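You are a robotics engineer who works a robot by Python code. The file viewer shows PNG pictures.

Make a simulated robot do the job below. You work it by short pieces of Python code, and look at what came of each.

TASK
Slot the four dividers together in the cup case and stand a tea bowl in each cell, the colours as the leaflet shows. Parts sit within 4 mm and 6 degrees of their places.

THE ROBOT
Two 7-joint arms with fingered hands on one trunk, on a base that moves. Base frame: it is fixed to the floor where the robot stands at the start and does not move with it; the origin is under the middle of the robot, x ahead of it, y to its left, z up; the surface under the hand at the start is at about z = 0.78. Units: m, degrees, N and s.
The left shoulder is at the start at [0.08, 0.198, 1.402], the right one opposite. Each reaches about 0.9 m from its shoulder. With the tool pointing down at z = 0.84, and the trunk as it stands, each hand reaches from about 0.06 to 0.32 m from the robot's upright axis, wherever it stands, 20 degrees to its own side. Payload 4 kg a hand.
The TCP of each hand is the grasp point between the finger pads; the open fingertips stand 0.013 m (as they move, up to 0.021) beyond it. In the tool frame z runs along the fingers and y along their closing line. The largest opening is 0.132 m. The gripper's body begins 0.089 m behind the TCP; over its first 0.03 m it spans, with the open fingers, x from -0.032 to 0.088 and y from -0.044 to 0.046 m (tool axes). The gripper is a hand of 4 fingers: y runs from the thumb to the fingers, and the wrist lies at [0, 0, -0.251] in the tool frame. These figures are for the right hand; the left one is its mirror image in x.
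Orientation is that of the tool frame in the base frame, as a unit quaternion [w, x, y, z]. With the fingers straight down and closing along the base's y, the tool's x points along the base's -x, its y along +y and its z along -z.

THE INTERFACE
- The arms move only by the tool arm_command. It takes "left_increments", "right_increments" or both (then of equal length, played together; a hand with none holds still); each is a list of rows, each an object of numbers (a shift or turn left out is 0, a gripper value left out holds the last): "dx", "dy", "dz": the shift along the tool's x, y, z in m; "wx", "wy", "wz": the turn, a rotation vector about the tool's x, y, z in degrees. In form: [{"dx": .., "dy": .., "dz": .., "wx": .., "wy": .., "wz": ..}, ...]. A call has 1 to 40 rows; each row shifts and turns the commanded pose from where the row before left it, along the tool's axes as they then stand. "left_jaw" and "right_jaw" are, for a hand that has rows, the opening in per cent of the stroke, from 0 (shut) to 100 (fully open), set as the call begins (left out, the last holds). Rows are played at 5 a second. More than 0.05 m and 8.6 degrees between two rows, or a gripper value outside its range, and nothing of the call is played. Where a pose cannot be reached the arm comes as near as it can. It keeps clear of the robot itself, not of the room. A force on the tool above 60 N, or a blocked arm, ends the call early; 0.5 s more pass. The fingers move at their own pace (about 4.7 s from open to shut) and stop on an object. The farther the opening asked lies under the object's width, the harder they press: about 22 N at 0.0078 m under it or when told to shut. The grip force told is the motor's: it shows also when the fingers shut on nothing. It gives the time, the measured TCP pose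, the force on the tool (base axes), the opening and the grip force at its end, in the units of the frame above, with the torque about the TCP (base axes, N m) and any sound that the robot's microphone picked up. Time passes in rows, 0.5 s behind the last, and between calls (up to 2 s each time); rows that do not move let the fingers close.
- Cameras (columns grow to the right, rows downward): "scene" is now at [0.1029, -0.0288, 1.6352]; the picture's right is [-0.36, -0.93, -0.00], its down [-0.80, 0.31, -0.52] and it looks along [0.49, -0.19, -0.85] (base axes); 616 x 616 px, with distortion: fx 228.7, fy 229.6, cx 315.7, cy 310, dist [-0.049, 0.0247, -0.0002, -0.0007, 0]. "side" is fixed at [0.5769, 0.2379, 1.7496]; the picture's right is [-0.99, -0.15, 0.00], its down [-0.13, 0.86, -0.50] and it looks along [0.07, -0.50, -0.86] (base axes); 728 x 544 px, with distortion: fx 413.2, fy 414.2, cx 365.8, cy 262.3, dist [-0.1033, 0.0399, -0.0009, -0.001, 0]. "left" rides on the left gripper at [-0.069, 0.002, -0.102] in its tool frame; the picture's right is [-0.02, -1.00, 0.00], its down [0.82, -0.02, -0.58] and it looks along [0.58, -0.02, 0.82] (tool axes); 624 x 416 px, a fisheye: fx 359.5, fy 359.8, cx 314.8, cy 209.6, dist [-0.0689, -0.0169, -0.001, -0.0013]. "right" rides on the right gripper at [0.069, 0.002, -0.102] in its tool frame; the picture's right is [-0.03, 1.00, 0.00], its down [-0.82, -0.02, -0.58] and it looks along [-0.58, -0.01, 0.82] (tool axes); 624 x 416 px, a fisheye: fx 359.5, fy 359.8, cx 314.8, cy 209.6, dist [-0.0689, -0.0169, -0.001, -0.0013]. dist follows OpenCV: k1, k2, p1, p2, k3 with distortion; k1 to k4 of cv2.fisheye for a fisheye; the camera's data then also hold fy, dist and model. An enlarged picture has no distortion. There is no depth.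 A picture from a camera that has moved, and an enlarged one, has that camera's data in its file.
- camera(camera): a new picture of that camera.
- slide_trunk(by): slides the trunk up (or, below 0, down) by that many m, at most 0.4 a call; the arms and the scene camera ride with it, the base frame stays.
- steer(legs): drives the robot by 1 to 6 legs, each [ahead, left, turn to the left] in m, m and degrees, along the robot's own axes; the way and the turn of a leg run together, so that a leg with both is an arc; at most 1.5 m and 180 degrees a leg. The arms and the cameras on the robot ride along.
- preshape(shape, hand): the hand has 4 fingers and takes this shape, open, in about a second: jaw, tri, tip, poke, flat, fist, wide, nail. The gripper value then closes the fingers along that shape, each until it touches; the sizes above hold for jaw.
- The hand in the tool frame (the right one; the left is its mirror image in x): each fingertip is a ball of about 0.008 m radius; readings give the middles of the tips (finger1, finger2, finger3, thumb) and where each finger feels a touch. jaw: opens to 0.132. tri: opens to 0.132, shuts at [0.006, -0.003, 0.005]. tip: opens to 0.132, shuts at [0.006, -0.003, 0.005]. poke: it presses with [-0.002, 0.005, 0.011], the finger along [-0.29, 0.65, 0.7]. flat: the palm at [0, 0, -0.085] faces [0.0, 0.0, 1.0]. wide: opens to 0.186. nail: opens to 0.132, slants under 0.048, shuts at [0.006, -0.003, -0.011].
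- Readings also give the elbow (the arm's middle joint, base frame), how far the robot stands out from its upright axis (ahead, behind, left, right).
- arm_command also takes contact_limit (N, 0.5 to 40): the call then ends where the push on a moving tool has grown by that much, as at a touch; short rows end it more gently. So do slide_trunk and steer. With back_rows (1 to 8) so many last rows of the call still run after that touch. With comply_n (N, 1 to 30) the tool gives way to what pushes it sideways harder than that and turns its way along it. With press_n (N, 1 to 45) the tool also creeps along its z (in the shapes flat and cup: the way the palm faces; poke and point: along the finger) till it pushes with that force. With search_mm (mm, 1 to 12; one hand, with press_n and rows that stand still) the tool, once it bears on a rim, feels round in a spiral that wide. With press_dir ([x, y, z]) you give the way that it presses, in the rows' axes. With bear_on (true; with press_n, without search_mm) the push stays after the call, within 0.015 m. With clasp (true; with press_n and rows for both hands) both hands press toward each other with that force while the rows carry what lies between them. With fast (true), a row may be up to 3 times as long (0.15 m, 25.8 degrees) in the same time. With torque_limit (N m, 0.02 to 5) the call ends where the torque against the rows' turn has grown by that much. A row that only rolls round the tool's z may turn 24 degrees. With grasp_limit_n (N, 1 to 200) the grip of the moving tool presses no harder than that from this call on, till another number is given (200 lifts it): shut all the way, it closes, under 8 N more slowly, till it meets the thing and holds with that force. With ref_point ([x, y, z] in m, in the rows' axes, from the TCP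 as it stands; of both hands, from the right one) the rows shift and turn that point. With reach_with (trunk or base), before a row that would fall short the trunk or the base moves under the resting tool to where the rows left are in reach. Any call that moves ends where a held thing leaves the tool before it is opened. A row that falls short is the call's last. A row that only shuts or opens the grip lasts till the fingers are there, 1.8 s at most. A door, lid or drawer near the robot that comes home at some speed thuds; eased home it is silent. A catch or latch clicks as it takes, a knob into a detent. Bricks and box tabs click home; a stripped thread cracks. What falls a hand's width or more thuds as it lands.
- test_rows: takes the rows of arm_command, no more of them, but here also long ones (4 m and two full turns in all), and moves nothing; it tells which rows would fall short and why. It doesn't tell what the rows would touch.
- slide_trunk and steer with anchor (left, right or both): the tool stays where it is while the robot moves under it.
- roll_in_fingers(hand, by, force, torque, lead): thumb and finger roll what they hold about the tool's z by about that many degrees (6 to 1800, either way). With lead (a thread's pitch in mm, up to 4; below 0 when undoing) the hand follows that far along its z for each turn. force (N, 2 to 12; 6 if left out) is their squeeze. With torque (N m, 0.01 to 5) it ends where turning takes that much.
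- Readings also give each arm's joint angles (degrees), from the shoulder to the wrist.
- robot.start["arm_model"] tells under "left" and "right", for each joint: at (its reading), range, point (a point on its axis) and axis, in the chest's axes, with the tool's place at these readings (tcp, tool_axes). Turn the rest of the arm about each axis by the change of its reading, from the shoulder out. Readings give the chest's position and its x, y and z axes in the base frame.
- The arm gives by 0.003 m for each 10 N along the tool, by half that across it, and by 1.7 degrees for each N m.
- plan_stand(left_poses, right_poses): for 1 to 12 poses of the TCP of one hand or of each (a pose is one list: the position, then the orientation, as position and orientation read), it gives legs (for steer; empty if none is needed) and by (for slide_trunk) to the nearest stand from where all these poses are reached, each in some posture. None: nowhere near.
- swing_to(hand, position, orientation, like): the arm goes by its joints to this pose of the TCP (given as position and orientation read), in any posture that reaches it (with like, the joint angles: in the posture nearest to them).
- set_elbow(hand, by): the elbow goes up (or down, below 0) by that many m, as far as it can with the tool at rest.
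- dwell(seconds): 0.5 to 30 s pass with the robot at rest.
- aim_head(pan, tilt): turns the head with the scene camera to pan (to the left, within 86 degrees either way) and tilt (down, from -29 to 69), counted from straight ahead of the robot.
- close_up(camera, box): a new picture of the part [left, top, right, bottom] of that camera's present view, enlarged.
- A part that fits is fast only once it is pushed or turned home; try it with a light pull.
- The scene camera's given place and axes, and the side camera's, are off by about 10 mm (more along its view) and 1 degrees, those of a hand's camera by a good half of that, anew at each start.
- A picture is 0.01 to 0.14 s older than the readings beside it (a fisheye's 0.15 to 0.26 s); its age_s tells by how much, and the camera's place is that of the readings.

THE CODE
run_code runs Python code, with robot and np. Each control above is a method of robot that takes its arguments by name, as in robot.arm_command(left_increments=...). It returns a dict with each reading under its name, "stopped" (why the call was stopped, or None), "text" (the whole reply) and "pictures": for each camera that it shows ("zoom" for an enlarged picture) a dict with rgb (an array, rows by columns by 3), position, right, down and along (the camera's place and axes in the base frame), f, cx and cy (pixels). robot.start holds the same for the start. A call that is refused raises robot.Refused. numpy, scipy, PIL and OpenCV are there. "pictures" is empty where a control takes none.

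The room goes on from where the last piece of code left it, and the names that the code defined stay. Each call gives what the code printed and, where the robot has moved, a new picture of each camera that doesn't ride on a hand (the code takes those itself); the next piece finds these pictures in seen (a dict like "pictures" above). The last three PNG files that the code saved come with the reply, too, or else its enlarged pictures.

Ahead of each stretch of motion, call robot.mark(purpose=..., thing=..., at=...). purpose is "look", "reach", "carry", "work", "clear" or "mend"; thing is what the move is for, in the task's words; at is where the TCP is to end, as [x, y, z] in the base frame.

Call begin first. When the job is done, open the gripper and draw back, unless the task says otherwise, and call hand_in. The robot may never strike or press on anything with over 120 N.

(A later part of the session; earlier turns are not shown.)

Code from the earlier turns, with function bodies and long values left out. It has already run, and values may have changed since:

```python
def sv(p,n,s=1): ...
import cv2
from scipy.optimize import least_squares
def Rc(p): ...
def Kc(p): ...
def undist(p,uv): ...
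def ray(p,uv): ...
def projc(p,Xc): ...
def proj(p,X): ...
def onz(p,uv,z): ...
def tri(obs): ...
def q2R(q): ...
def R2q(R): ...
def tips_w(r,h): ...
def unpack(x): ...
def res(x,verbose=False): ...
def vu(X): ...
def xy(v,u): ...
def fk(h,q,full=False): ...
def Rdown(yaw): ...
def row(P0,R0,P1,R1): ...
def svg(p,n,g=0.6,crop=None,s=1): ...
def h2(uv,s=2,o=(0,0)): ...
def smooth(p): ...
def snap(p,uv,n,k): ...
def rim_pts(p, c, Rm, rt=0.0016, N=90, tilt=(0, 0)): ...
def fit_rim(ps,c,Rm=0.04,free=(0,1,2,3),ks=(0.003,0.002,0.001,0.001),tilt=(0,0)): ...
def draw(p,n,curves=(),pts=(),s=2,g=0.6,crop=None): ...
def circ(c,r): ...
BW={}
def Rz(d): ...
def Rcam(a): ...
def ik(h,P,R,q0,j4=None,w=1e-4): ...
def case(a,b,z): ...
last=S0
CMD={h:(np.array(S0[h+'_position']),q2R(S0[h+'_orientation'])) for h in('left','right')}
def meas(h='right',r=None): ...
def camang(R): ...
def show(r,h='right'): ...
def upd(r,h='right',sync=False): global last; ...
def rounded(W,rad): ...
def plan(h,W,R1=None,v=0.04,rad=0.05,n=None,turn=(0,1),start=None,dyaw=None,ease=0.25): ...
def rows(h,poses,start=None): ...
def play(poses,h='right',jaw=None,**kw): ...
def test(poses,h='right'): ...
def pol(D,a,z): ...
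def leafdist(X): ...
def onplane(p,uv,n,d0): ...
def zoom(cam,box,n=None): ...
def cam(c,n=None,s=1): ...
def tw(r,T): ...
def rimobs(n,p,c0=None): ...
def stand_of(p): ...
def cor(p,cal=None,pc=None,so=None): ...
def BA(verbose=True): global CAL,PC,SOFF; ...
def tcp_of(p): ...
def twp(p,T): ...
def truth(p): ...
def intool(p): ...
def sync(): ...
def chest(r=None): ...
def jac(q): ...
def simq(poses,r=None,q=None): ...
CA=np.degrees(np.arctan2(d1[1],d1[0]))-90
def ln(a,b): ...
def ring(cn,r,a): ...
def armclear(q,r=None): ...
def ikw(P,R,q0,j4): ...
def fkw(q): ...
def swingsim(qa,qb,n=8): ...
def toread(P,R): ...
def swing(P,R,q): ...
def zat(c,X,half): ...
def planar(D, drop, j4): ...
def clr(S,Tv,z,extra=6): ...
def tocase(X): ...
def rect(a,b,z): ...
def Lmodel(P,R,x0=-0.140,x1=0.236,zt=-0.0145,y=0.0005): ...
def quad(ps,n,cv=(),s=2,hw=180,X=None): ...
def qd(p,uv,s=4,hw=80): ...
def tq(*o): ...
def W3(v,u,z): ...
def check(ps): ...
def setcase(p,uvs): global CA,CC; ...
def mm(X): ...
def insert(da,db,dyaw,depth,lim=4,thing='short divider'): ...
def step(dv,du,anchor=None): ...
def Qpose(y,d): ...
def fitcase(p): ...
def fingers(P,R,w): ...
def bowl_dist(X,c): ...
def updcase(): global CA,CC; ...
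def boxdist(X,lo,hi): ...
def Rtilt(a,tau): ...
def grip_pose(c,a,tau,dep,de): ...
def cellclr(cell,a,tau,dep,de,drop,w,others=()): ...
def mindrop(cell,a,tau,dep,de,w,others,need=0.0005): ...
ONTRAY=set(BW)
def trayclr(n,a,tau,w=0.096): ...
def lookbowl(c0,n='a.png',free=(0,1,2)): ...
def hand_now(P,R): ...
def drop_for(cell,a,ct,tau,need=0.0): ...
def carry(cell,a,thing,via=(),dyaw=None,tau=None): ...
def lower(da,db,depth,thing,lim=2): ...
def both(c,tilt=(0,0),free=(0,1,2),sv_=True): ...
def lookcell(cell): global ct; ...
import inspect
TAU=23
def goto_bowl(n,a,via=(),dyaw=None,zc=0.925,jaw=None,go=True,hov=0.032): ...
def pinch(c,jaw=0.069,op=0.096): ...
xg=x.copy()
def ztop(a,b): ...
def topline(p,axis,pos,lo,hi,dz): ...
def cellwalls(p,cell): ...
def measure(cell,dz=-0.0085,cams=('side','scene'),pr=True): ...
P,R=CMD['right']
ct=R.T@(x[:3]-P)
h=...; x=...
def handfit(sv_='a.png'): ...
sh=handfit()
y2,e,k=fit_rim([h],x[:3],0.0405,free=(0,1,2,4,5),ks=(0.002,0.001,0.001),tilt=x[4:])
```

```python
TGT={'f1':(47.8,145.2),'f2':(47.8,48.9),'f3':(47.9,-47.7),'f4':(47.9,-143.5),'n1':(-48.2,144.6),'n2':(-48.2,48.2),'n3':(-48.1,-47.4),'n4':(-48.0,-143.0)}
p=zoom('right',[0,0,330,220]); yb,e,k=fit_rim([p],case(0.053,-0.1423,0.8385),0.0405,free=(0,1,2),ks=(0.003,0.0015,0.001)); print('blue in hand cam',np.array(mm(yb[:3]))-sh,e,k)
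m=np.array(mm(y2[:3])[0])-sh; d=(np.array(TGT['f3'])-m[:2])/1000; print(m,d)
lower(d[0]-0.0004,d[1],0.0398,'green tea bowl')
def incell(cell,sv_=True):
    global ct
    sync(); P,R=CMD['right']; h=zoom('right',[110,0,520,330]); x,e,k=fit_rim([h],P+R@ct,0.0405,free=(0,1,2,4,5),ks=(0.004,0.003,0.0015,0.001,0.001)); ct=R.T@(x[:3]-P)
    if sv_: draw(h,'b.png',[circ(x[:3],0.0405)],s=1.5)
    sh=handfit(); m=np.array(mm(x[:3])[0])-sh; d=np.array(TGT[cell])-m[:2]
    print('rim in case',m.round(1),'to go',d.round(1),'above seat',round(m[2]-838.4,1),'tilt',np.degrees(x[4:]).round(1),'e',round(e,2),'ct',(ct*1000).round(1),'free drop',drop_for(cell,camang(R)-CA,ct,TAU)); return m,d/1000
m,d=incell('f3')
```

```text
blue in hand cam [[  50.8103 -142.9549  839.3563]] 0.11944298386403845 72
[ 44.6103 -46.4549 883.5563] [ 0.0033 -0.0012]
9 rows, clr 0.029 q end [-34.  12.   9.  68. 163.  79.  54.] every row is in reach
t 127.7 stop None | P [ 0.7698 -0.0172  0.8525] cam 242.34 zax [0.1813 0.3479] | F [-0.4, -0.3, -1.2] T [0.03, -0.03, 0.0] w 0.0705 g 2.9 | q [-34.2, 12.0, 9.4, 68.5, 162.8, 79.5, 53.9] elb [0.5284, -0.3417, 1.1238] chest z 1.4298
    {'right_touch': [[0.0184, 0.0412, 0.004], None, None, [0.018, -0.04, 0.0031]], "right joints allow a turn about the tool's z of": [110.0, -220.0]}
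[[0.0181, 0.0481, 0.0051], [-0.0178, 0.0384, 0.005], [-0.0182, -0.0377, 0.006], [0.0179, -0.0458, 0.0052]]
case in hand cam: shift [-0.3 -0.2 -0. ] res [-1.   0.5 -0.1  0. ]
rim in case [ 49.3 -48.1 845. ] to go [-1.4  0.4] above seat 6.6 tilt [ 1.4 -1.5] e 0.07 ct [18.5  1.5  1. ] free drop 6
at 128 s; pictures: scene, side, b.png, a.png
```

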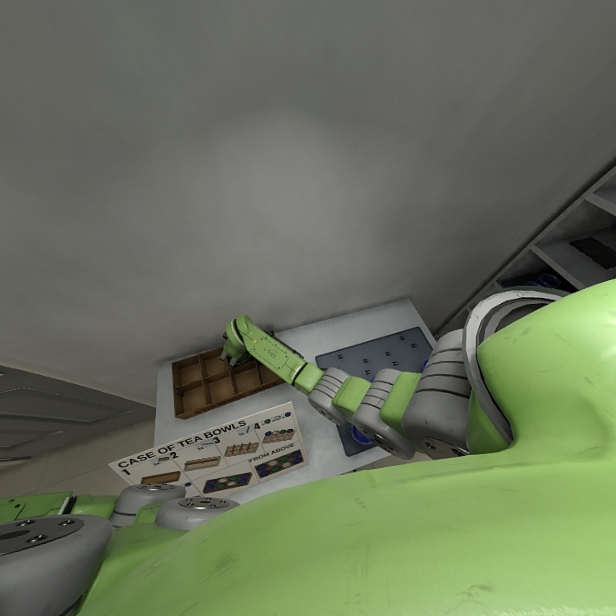

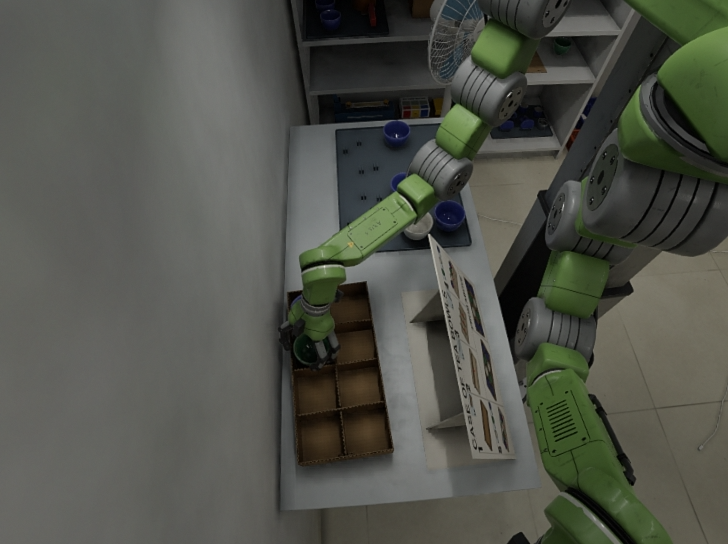

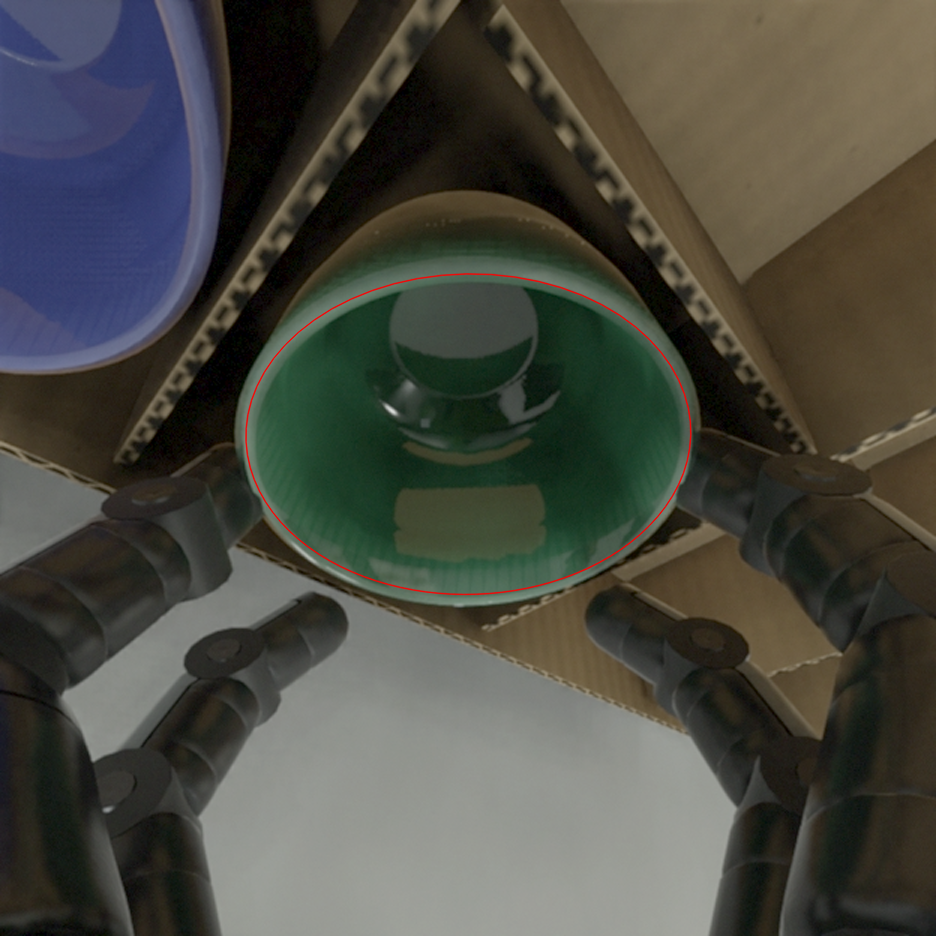

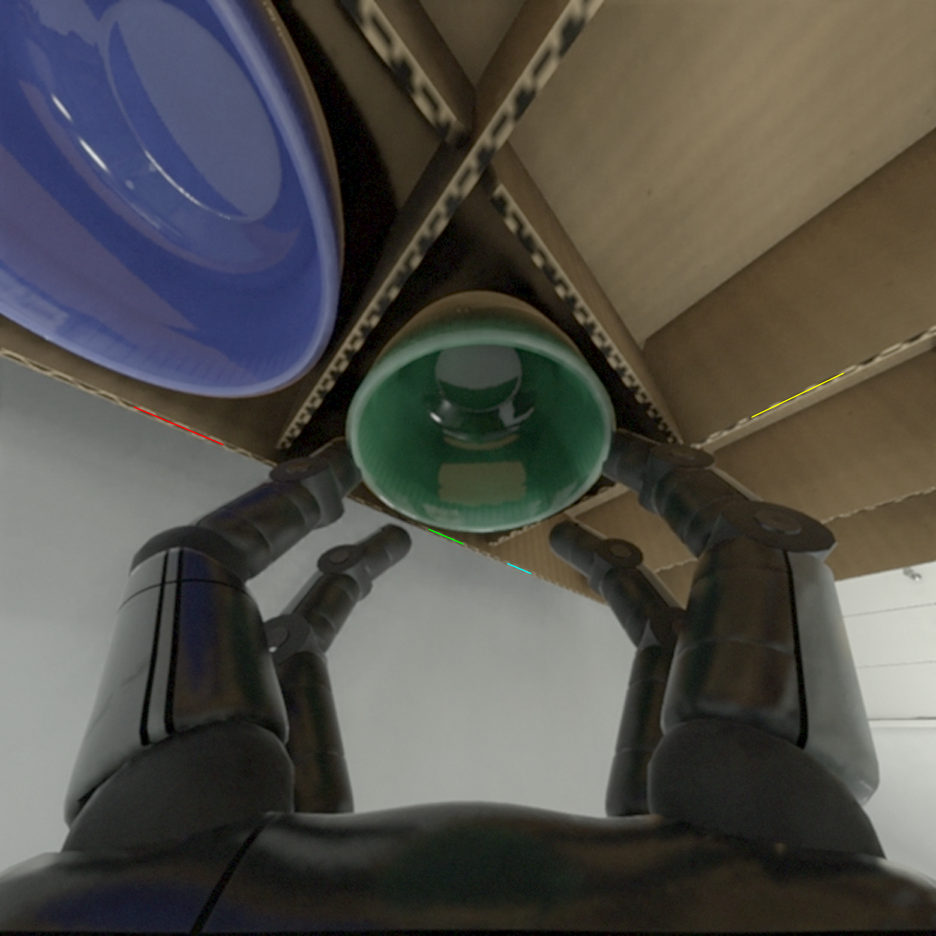

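```python
src=inspect.getsource(handfit).replace("pts=np.concatenate([proj(pc,circ(c,0.046)),proj(pc,circ(c-[0,0,0.03],0.043)),proj(pc,circ(c-[0,0,0.05],0.034))])","pts=np.concatenate([proj(pc,circ(c-[0,0,dd],rr)) for dd,rr in((0,.043),(.015,.041),(.03,.037),(.04,.032)) if dd==0 or c[2]-dd>0.838])")
exec(src); HF_SRC=src
sh=handfit(); P,R=CMD['right']
print('old ct',np.array(mm(P+R@[0.0189,0.0015,0.0022]))-sh,'new ct',np.array(mm(P+R@ct))-sh)
p=zoom('right',[0,0,330,220]); yb,e,k=fit_rim([p],case(0.052,-0.1423,0.8385),0.0405,free=(0,1,2),ks=(0.003,0.0015,0.001)); print('blue in hand cam',np.array(mm(yb[:3]))-sh,e,k)
```

```text
case in hand cam: shift [ 1.3  0.3 -0.5] res [-0.1 -0.  -0.2  1.3  0.8 -0.1  0.3 -0.1]
old ct [[ 47.8024 -48.5485 844.2378]] new ct [[ 47.7024 -48.6485 845.5378]]
blue in hand cam [[  50.9024 -143.1485  839.2378]] 0.05223238044871699 58
at 128 s; pictures: a.png
```

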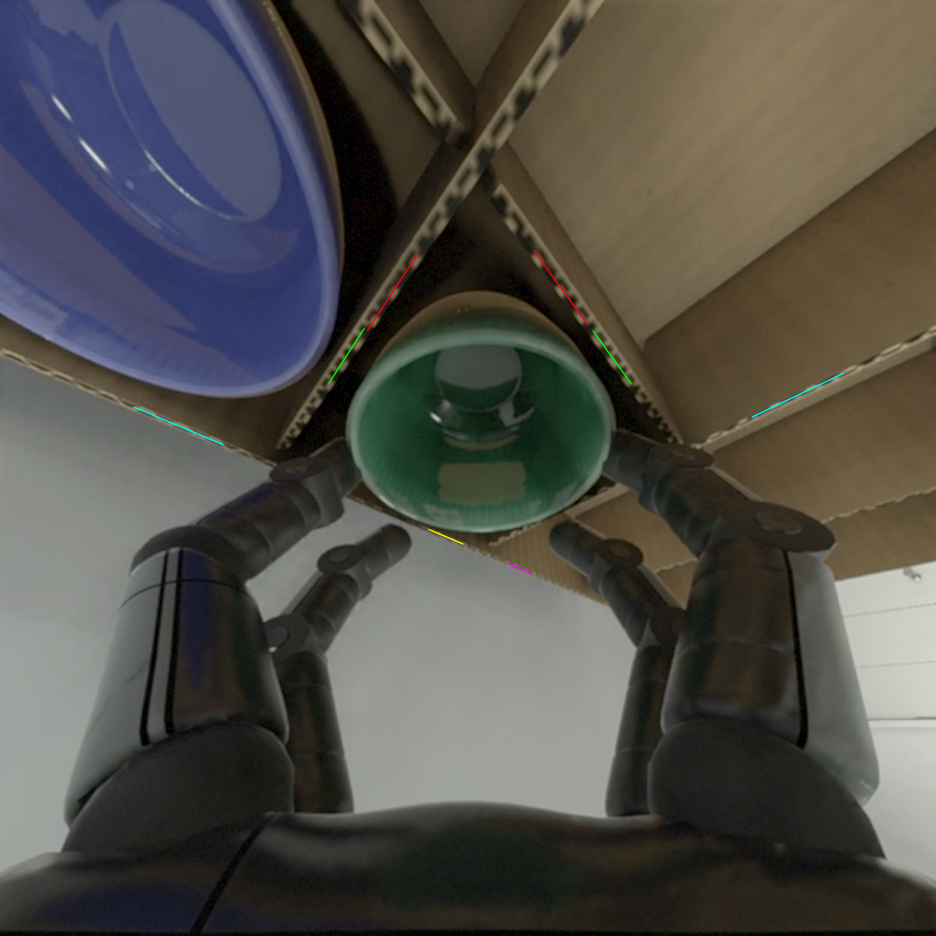

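```python
def release(thing,d=(0,0,0),jaw=0.081):
    P,R=CMD['right']; robot.mark(purpose='clear',thing=thing,at=np.r_[P[:2],0.9].tolist())
    r=play([(P+Rz(CA)@np.array(d,float),R)],jaw=jaw); print(r['right_fingertips'])
release('green tea bowl',(-0.0008,0.0014,-0.001)); ct=ct+[0,-0.0015,0.004]; m,d=incell('f3')
```

```text
t 128.4 stop None | P [ 0.769  -0.0167  0.8516] cam 242.34 zax [0.1834 0.3513] | F [-0.3, -0.5, -0.4] T [-0.01, 0.03, 0.0] w 0.0746 g 0.0 | q [-34.3, 12.1, 9.3, 68.3, 162.9, 79.2, 54.1] elb [0.5226, -0.3388, 1.1214] chest z 1.4298
    {"right joints allow a turn about the tool's z of": [110.0, -220.0]}
[[0.0186, 0.0494, 0.0046], [-0.0185, 0.0403, 0.0044], [-0.0172, -0.04, 0.0061], [0.0182, -0.0473, 0.0057]]
case in hand cam: shift [ 2.  -0.1  0.3] res [-0.1 -0.  -0.4  0.5  0.2 -0.   0.2 -0.2]
rim in case [ 47.3 -48.6 841.3] to go [0.6 0.9] above seat 2.9 tilt [ 2.2 -2.7] e 0.04 ct [19.9  1.6  3.4] free drop 2
at 128 s; pictures: scene, side, b.png, a.png
```

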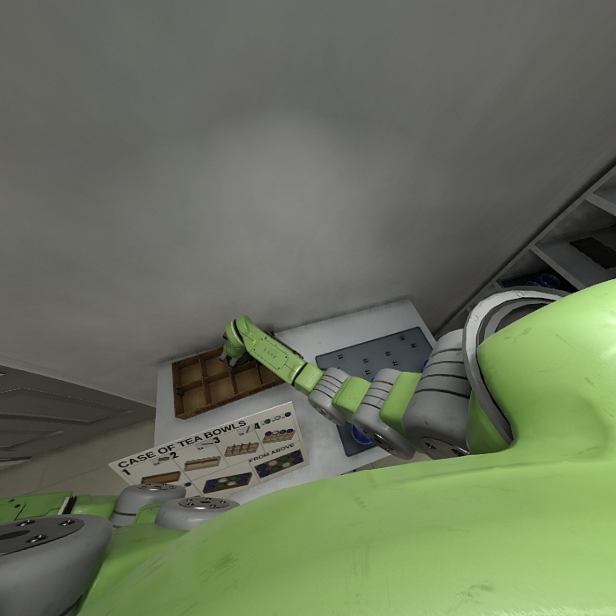

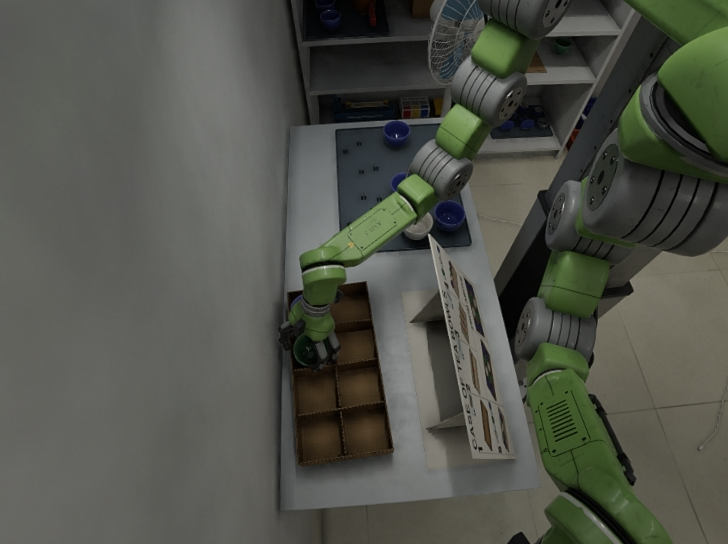

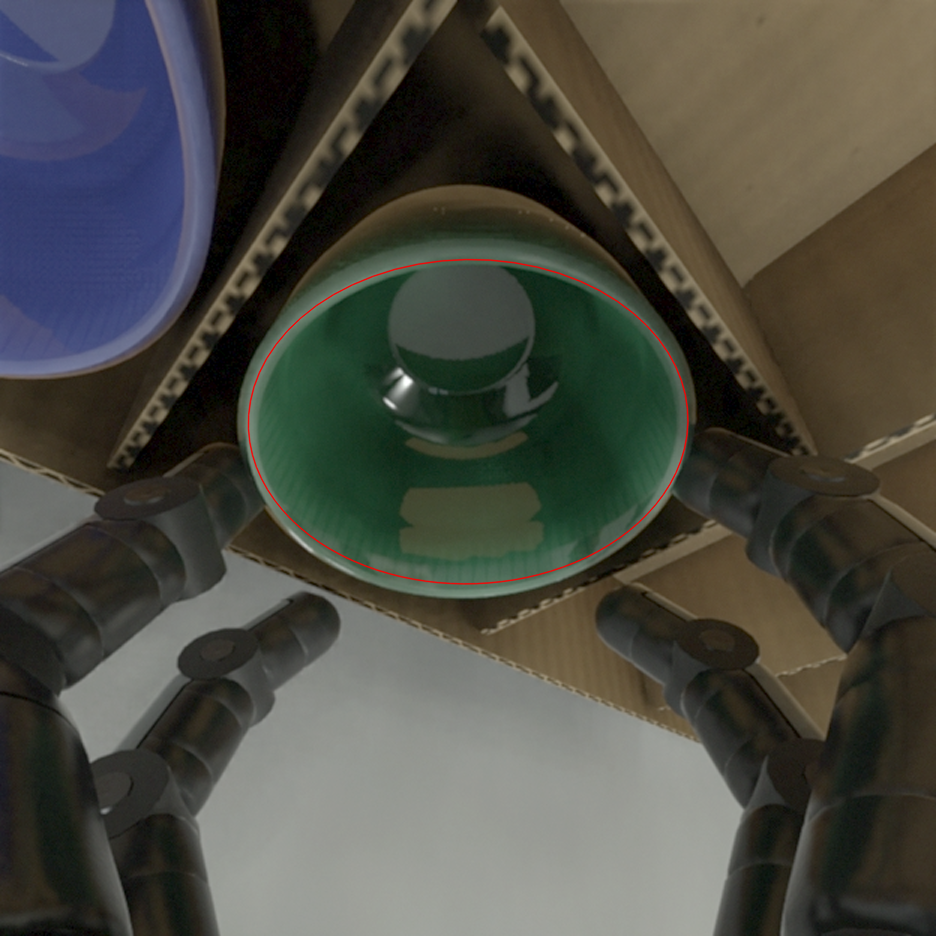

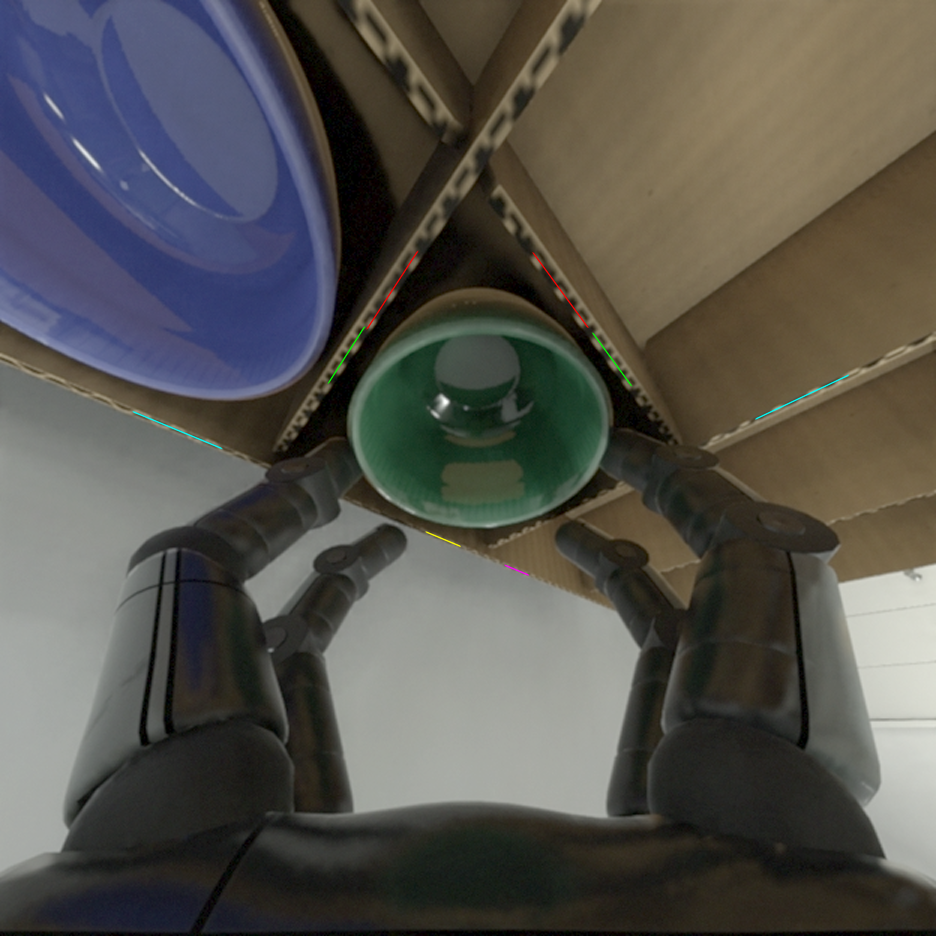

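```python
m,d=incell('f3'); r=robot.camera(camera='right'); print({k:r.get(k) for k in('clock','right_width','right_fingertips','right_touch','right_ft_force')})
for a in range(215,345,10):
    print(a,round(trayclr('W2',a,TAU)*1000,1),end=' '); goto_bowl('W2',a,via=[W3(0.62,-0.6,0.925)],go=False)
```

```text
case in hand cam: shift [ 2.  -0.1  0.3] res [-0.1 -0.  -0.4  0.6  0.2  0.   0.2 -0.2]
rim in case [ 47.3 -48.6 841.3] to go [0.6 0.9] above seat 2.9 tilt [ 2.2 -2.7] e 0.05 ct [20.   1.5  3.5] free drop 2
{'clock': None, 'right_width': None, 'right_fingertips': None, 'right_touch': None, 'right_ft_force': None}
215 0.2 20 rows, clr 0.031 q end [106. -42.  27. 102. 155. 125. -78.] every row is in reach
225 8.5 20 rows, clr 0.031 q end [104. -42.  30.  99. 151. 129. -88.] every row is in reach
235 4.6 20 rows, clr 0.031 q end [101. -42.  33.  96. 147. 132. -97.] every row is in reach
245 1.4 20 rows, clr 0.031 q end [  98.  -42.   37.   92.  143.  134. -105.] every row is in reach
255 1.7 20 rows, clr 0.031 q end [  94.  -43.   40.   89.  140.  136. -113.] every row is in reach
265 2.3 21 rows, clr 0.031 q end [  91.  -44.   44.   85.  136.  137. -121.] every row is in reach
275 -1.1 21 rows, clr 0.031 q end [  87.  -45.   48.   82.  134.  137. -128.] every row is in reach
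285 -5.4 21 rows, clr 0.031 q end [  84.  -46.   51.   79.  132.  136. -134.] every row is in reach
295 -5.9 21 rows, clr 0.031 q end [  80.  -47.   54.   77.  130.  135. -140.] every row is in reach
305 -3.0 21 rows, clr 0.031 q end [  77.  -49.   56.   75.  128.  133. -145.] every row is in reach
315 2.5 21 rows, clr 0.031 q end [  73.  -50.   58.   74.  127.  131. -151.] right hand would fall short: row 15, 16, 17 (row 15: the arm would meet the robot's body; short by 0.023 m and 3.0 degrees; another posture of the arm reaches the last pose; with reach_with the robot looks for a place from which the rows are in reach)
325 9.9 21 rows, clr 0.031 q end [  70.  -52.   60.   73.  126.  129. -156.] right hand would fall short: row 15, 16, 17, 18 (row 15: the arm would meet the robot's body; short by 0.046 m and 6.0 degrees; another posture of the arm reaches the last pose; with reach_with the robot looks for a place from which the rows are in reach)
335 5.1 21 rows, clr 0.031 q end [  67.  -54.   62.   72.  126.  126. -160.] right hand would fall short: row 15, 16, 17, 18 (row 15: the arm would meet the robot's body; short by 0.046 m and 7.0 degrees; another posture of the arm reaches the last pose; with reach_with the robot looks for a place from which the rows are in reach)
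at 128 s; pictures: scene, side, b.png, a.png
```

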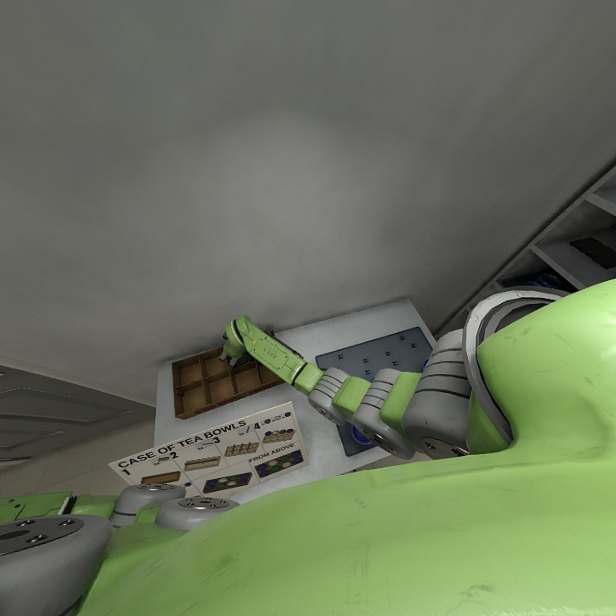

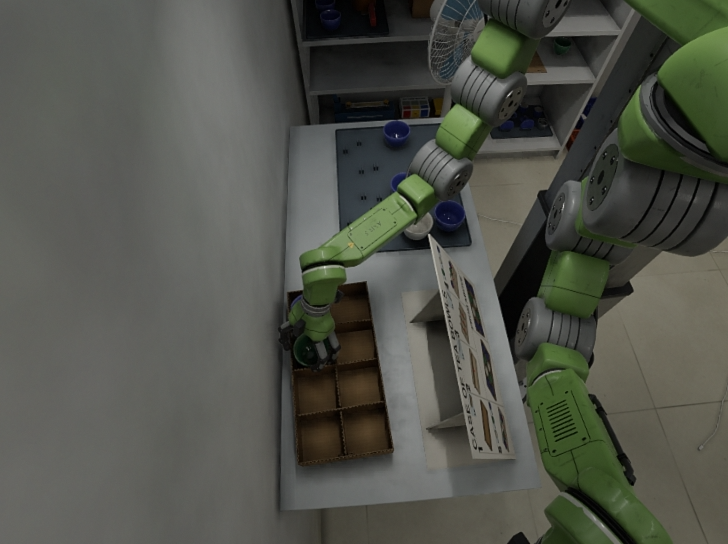

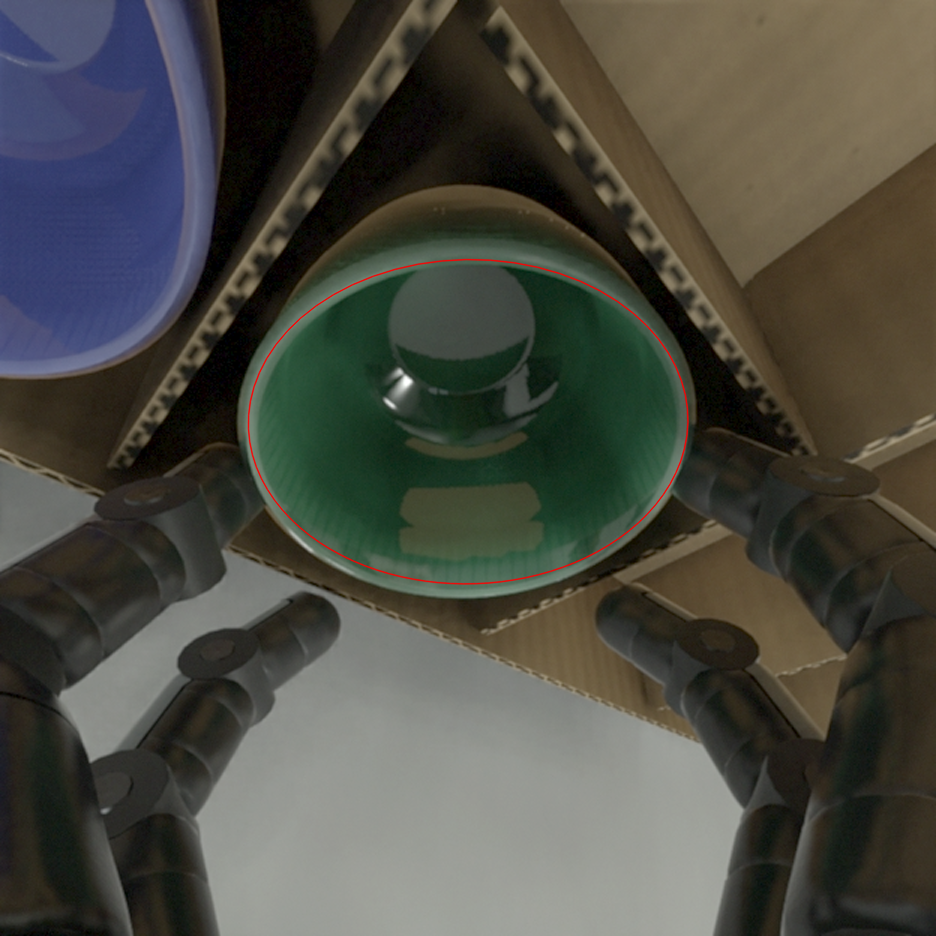

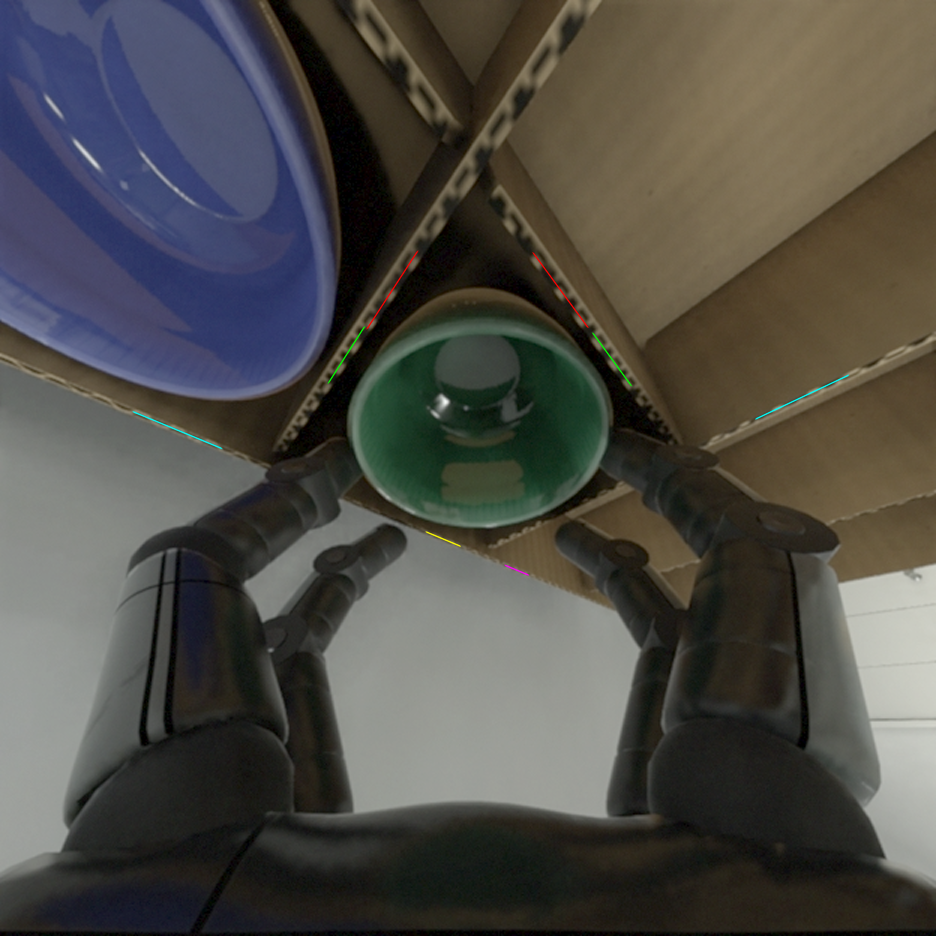

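```python
r=robot.arm_command(right_increments=[{}],right_jaw=0.082/0.132*100); upd(r); print(r['right_fingertips']); ct=ct+[0,0,0.002]; m,d=incell('f3')
for via in ([],[W3(0.56,-0.62,0.925)],[W3(0.55,-0.68,0.925)],[W3(0.62,-0.62,0.925)]): goto_bowl('W2',227,via=via,go=False)
print([round(trayclr('W2',a,TAU)*1000,1) for a in range(221,236,2)])
```

```text
t 129.1 stop None | P [ 0.768  -0.0184  0.8528] cam 242.34 zax [0.1813 0.3479] | F [-1.0, 0.9, 0.1] T [-0.01, 0.0, -0.01] w 0.0813 g 0.0 | q [-34.3, 12.1, 9.3, 68.3, 162.8, 79.3, 54.2] elb [0.5267, -0.3371, 1.1234] chest z 1.4298
    {'left_mean force': [0.36, -0.11, 0.17], 'right_mean force': [-0.87, 0.03, -0.14], 'right_touch': [None, None, None, [0.0123, -0.0552, 0.0134]], "right joints allow a turn about the tool's z of": [110.0, -220.0]}
[[0.0186, 0.0494, 0.0046], [-0.0181, 0.0467, 0.0053], [-0.0174, -0.047, 0.0062], [0.0176, -0.0495, 0.006]]
case in hand cam: shift [1.8 1.2 0.6] res [-0.2  0.  -0.1  0.9  1.2  0.   0.9 -0.  -1.1]
rim in case [ 49.8 -46.6 839.1] to go [-1.9 -1.1] above seat 0.7 tilt [ 0.  -0.1] e 0.08 ct [17.9  0.3  6.7] free drop 1
19 rows, clr 0.016 q end [103. -39.  25. 102. 149. 131. -90.] right hand would fall short: row 11, 12, 13, 14, 15, 16, 17, 18, 19 (row 11: joint 4, 5 at its end (1 is at the shoulder); short by 0.023 m and 1.0 degrees; another posture of the arm reaches the last pose; with reach_with the robot looks for a place from which the rows are in reach)
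20 rows, clr 0.03 q end [103. -42.  30.  99. 150. 129. -89.] right hand would fall short: row 13, 14, 15, 16, 17, 18, 19, 20 (row 13: the arm would meet the robot's body; short by 0.035 m and 1.0 degrees; another posture of the arm reaches the last pose; with reach_with the robot looks for a place from which the rows are in reach)
21 rows, clr 0.03 q end [103. -42.  31.  98. 150. 129. -89.] every row is in reach
21 rows, clr 0.03 q end [103. -42.  31.  98. 150. 129. -89.] every row is in reach
[np.float64(5.0), np.float64(6.7), np.float64(8.5), np.float64(9.8), np.float64(8.4), np.float64(7.2), np.float64(6.0), np.float64(4.6)]
at 129 s; pictures: scene, side, b.png, a.png
```

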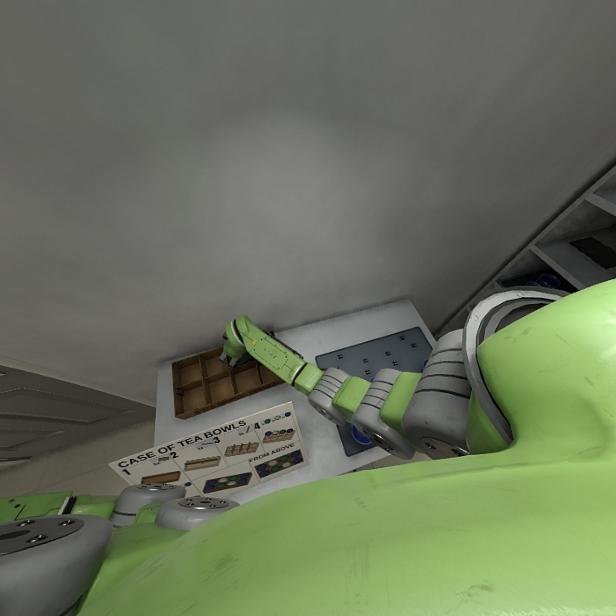

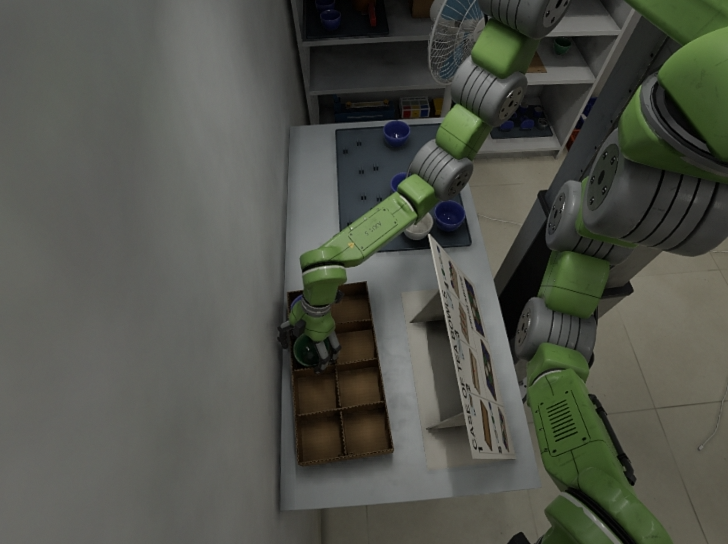

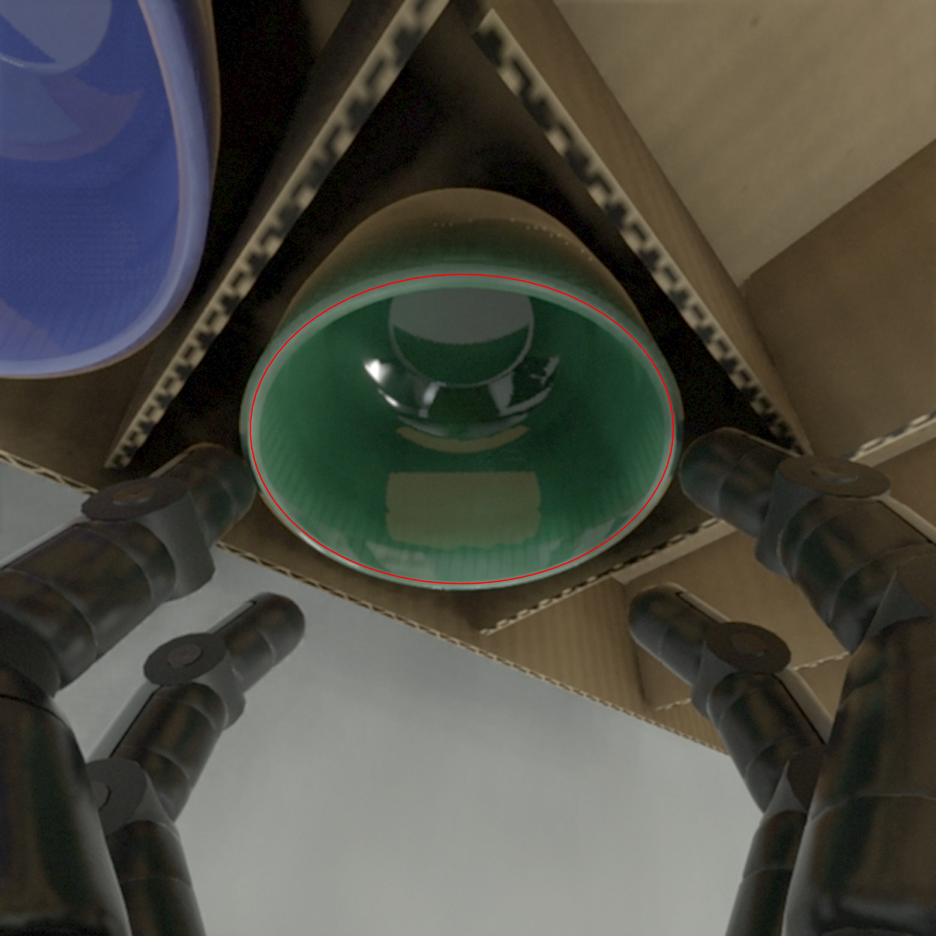

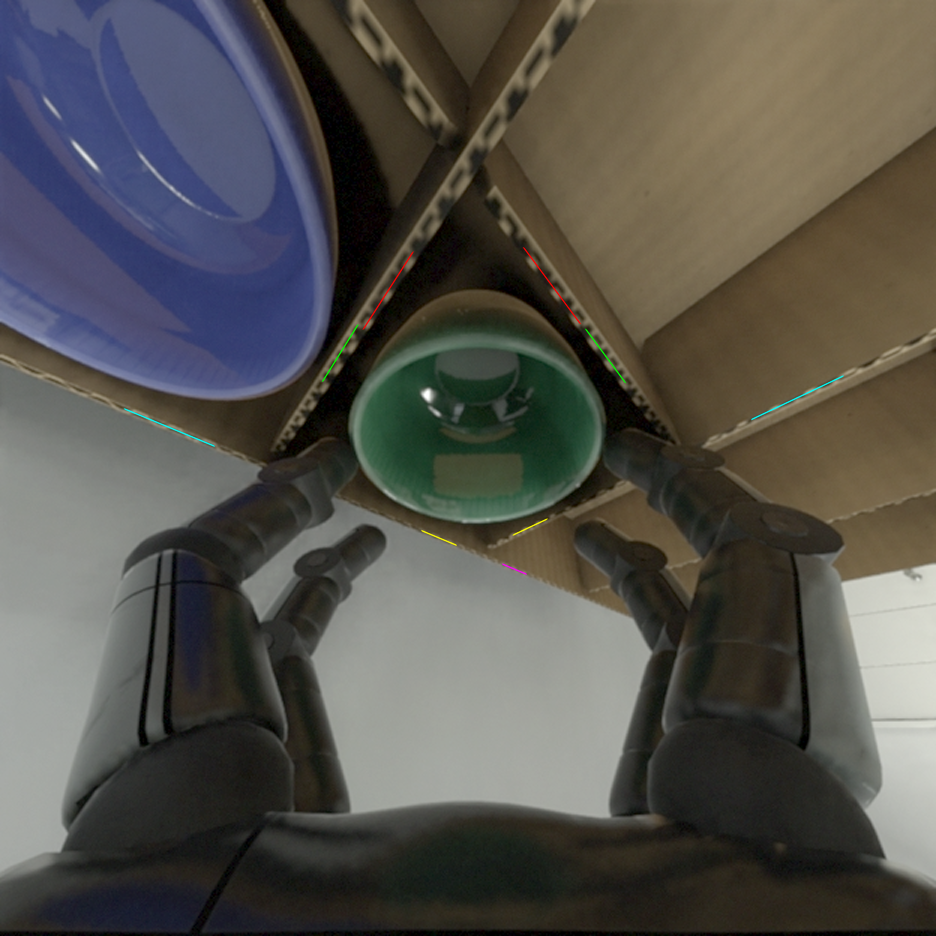

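```python
DE=0.001; DEP=0.0025
if goto_bowl('W2',227,via=[W3(0.575,-0.67,0.925)]):
    x,h=lookbowl(BW['W2']); xg=x.copy(); updcase(); o=measure('f4',-0.008); o=measure('f3',-0.008); draw(o['side'][0],'b.png',[circ(o['side'][1][:3],o['side'][1][3])],s=1)
```

```text
21 rows, clr 0.03 q end [103. -42.  31.  98. 150. 130. -90.] every row is in reach
t 133.6 stop None | P [ 0.5161 -0.5626  0.8802] cam 226.84 zax [0.272  0.2842] | F [0.4, -0.8, -0.4] T [0.01, 0.01, 0.03] w 0.0824 g 0.0 | q [104.3, -46.0, 36.4, 100.9, 145.2, 137.0, -94.3] elb [0.4414, -0.33, 1.1417] chest z 1.4303
    {"right joints allow a turn about the tool's z of": [270.0, -80.0]}
rim [ 0.5059 -0.5713  0.8379] off [-1.8  0.8 -3.9] tilt [0. 0.] e 0.09 90 in tool [30.6 -1.7 32.7]
case moved [0.7 0.1] 0.02 0.51 100
f4 side walls [   1.1   96.3 -191.6  -97.4] rim [  51.1 -143.4] R 40.5 off [2.4 1.1] e 0.04 90
f4 scene walls [   1.4   95.8 -190.7  -95.2] rim [  50.8 -141.7] R 40.5 off [2.2 1.3] e 0.13 90
f3 side walls [  0.7  96.1 -97.5  -1. ] rim [ 49.9 -47.1] R 40.5 off [1.5 2.1] e 0.03 90
f3 scene walls [  1.2  95.6 -95.2   1.3] rim [ 49.7 -45.1] R 40.5 off [1.3 1.9] e 0.1 90
at 134 s; pictures: scene, side, a.png, b.png
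```

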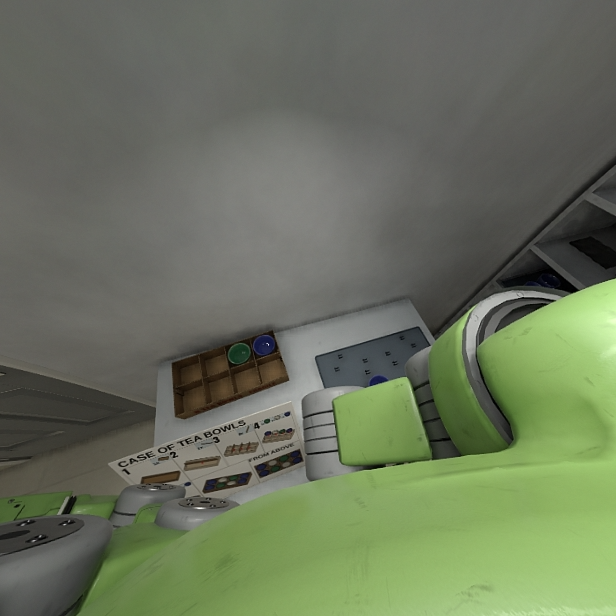

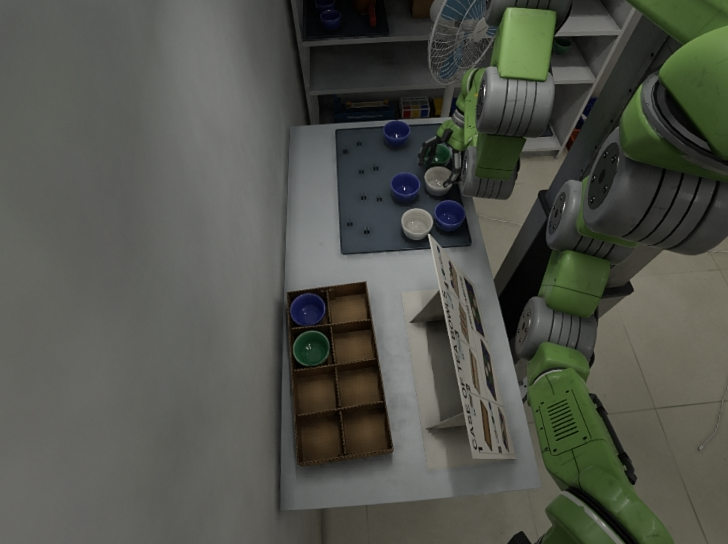

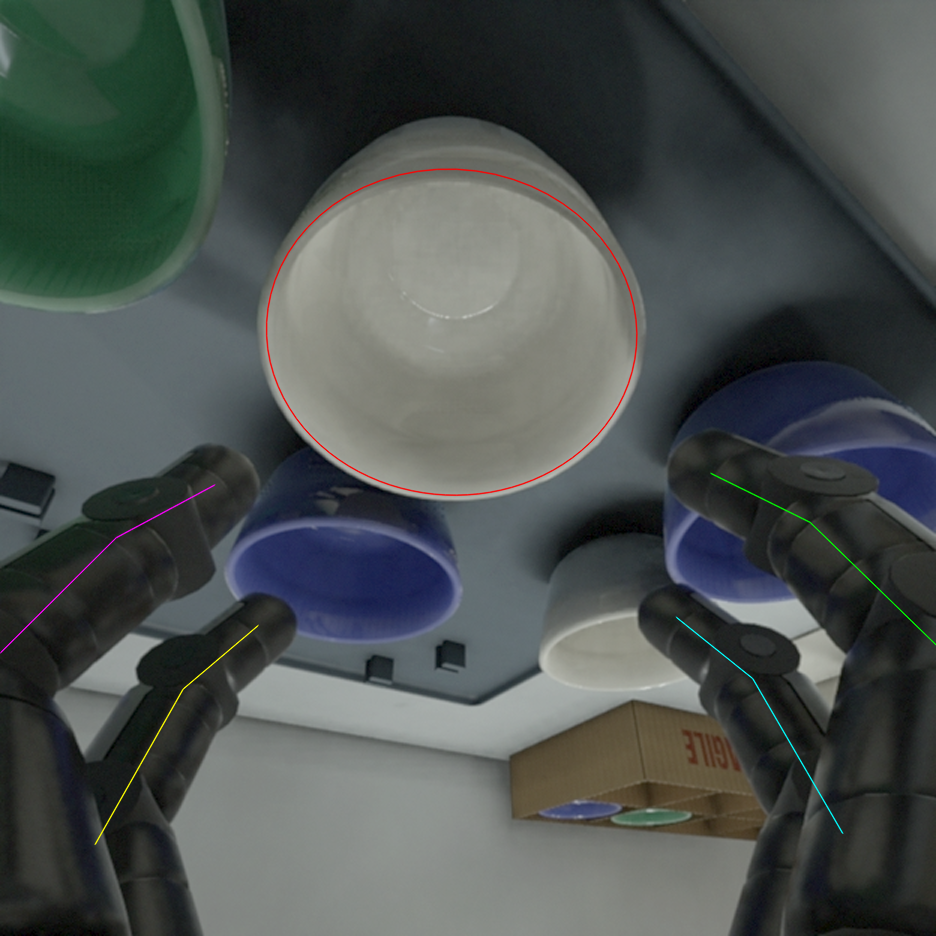

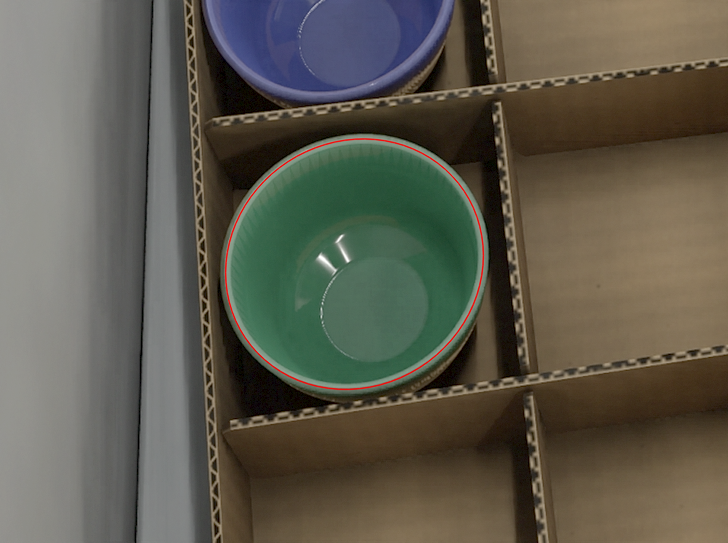

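```python
def grab(n,c,jaw=0.070):
    global ct
    pinch(c,jaw); x,h=lookbowl(c,'c.png',free=(0,1,2,4,5)); P,R=CMD['right']; ct=R.T@(x[:3]-P)
    t=last.get('right_touch'); ok=bool(t and t[0] and t[3]) and abs(ct[0]-0.018)<0.004 and ct[2]<0.0045
    if ok: ONTRAY.discard(n)
    return ok
if grab('W2',xg[:3]) and carry('f2',225,'white tea bowl',via=[W3(0.58,-0.67,0.925)]):
    m,d=incell('f2')
```

```text
t 135.4 stop None | P [ 0.5188 -0.5621  0.8486] cam 226.8 zax [0.2693 0.2808] | F [-1.5, 0.5, 0.4] T [0.02, 0.0, 0.01] w 0.0929 g 0.1 | q [103.5, -42.0, 31.1, 97.7, 150.5, 128.8, -89.3] elb [0.4383, -0.3314, 1.1306] chest z 1.4303
    {"right joints allow a turn about the tool's z of": [260.0, -80.0]}
t 136.9 stop None | P [ 0.5188 -0.5623  0.8483] cam 226.8 zax [0.2693 0.2808] | F [-0.3, -0.2, -1.2] T [0.04, -0.01, 0.03] w 0.0625 g 4.3 | q [103.5, -42.0, 31.1, 97.6, 150.5, 128.8, -89.3] elb [0.4383, -0.3314, 1.1306] chest z 1.4303
    {'left_mean force': [0.07, 0.26, 0.06], 'right_mean force': [-0.04, -0.03, -0.13], 'right_touch': [[0.0191, 0.0409, 0.0042], None, None, [0.0171, -0.0434, 0.0022]], "right joints allow a turn about the tool's z of": [260.0, -80.0]}
[[0.0186, 0.045, 0.005], [-0.0185, 0.0208, 0.0034], [-0.0175, -0.0217, 0.0032], [0.0177, -0.0477, 0.0047]]
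rim [ 0.5092 -0.5732  0.84  ] off [ 3.3 -1.9  2.1] tilt [ 0.5 -0.3] e 0.13 88 in tool [17.  -1.9  0.1]
32 rows, clr 0.03 q end [-44.  29.   2.  51. 162.  69.  69.] every row is in reach
t 144.1 stop None | P [0.7341 0.0733 0.8946] cam 241.86 zax [0.1798 0.3479] | F [-0.1, 0.4, -0.7] T [0.0, -0.03, -0.03] w 0.0701 g 0.8 | q [-44.1, 23.0, 8.5, 60.9, 157.8, 81.9, 64.3] elb [0.5334, -0.2832, 1.152] chest z 1.43
    {'right_touch': [[0.0195, 0.0395, 0.0039], None, None, [0.0179, -0.0425, 0.0017]], "right joints allow a turn about the tool's z of": [100.0, -230.0]}
[[0.0186, 0.045, 0.005], [-0.0177, 0.0361, 0.0051], [-0.0172, -0.0364, 0.0051], [0.0177, -0.0477, 0.0047]]
case in hand cam: shift [ 0.6 -1.  -0.3] res [-0.   0.  -0.1 -0.   0.1 -0.   0.2 -0.  -0.1 -0.   0.1]
rim in case [ 44.7  49.  885.9] to go [ 3.1 -0.1] above seat 47.5 tilt [-0.1  2. ] e 0.22 ct [16.9 -1.4  1.3] free drop 7
at 144 s; pictures: scene, side, c.png, b.png, a.png
```

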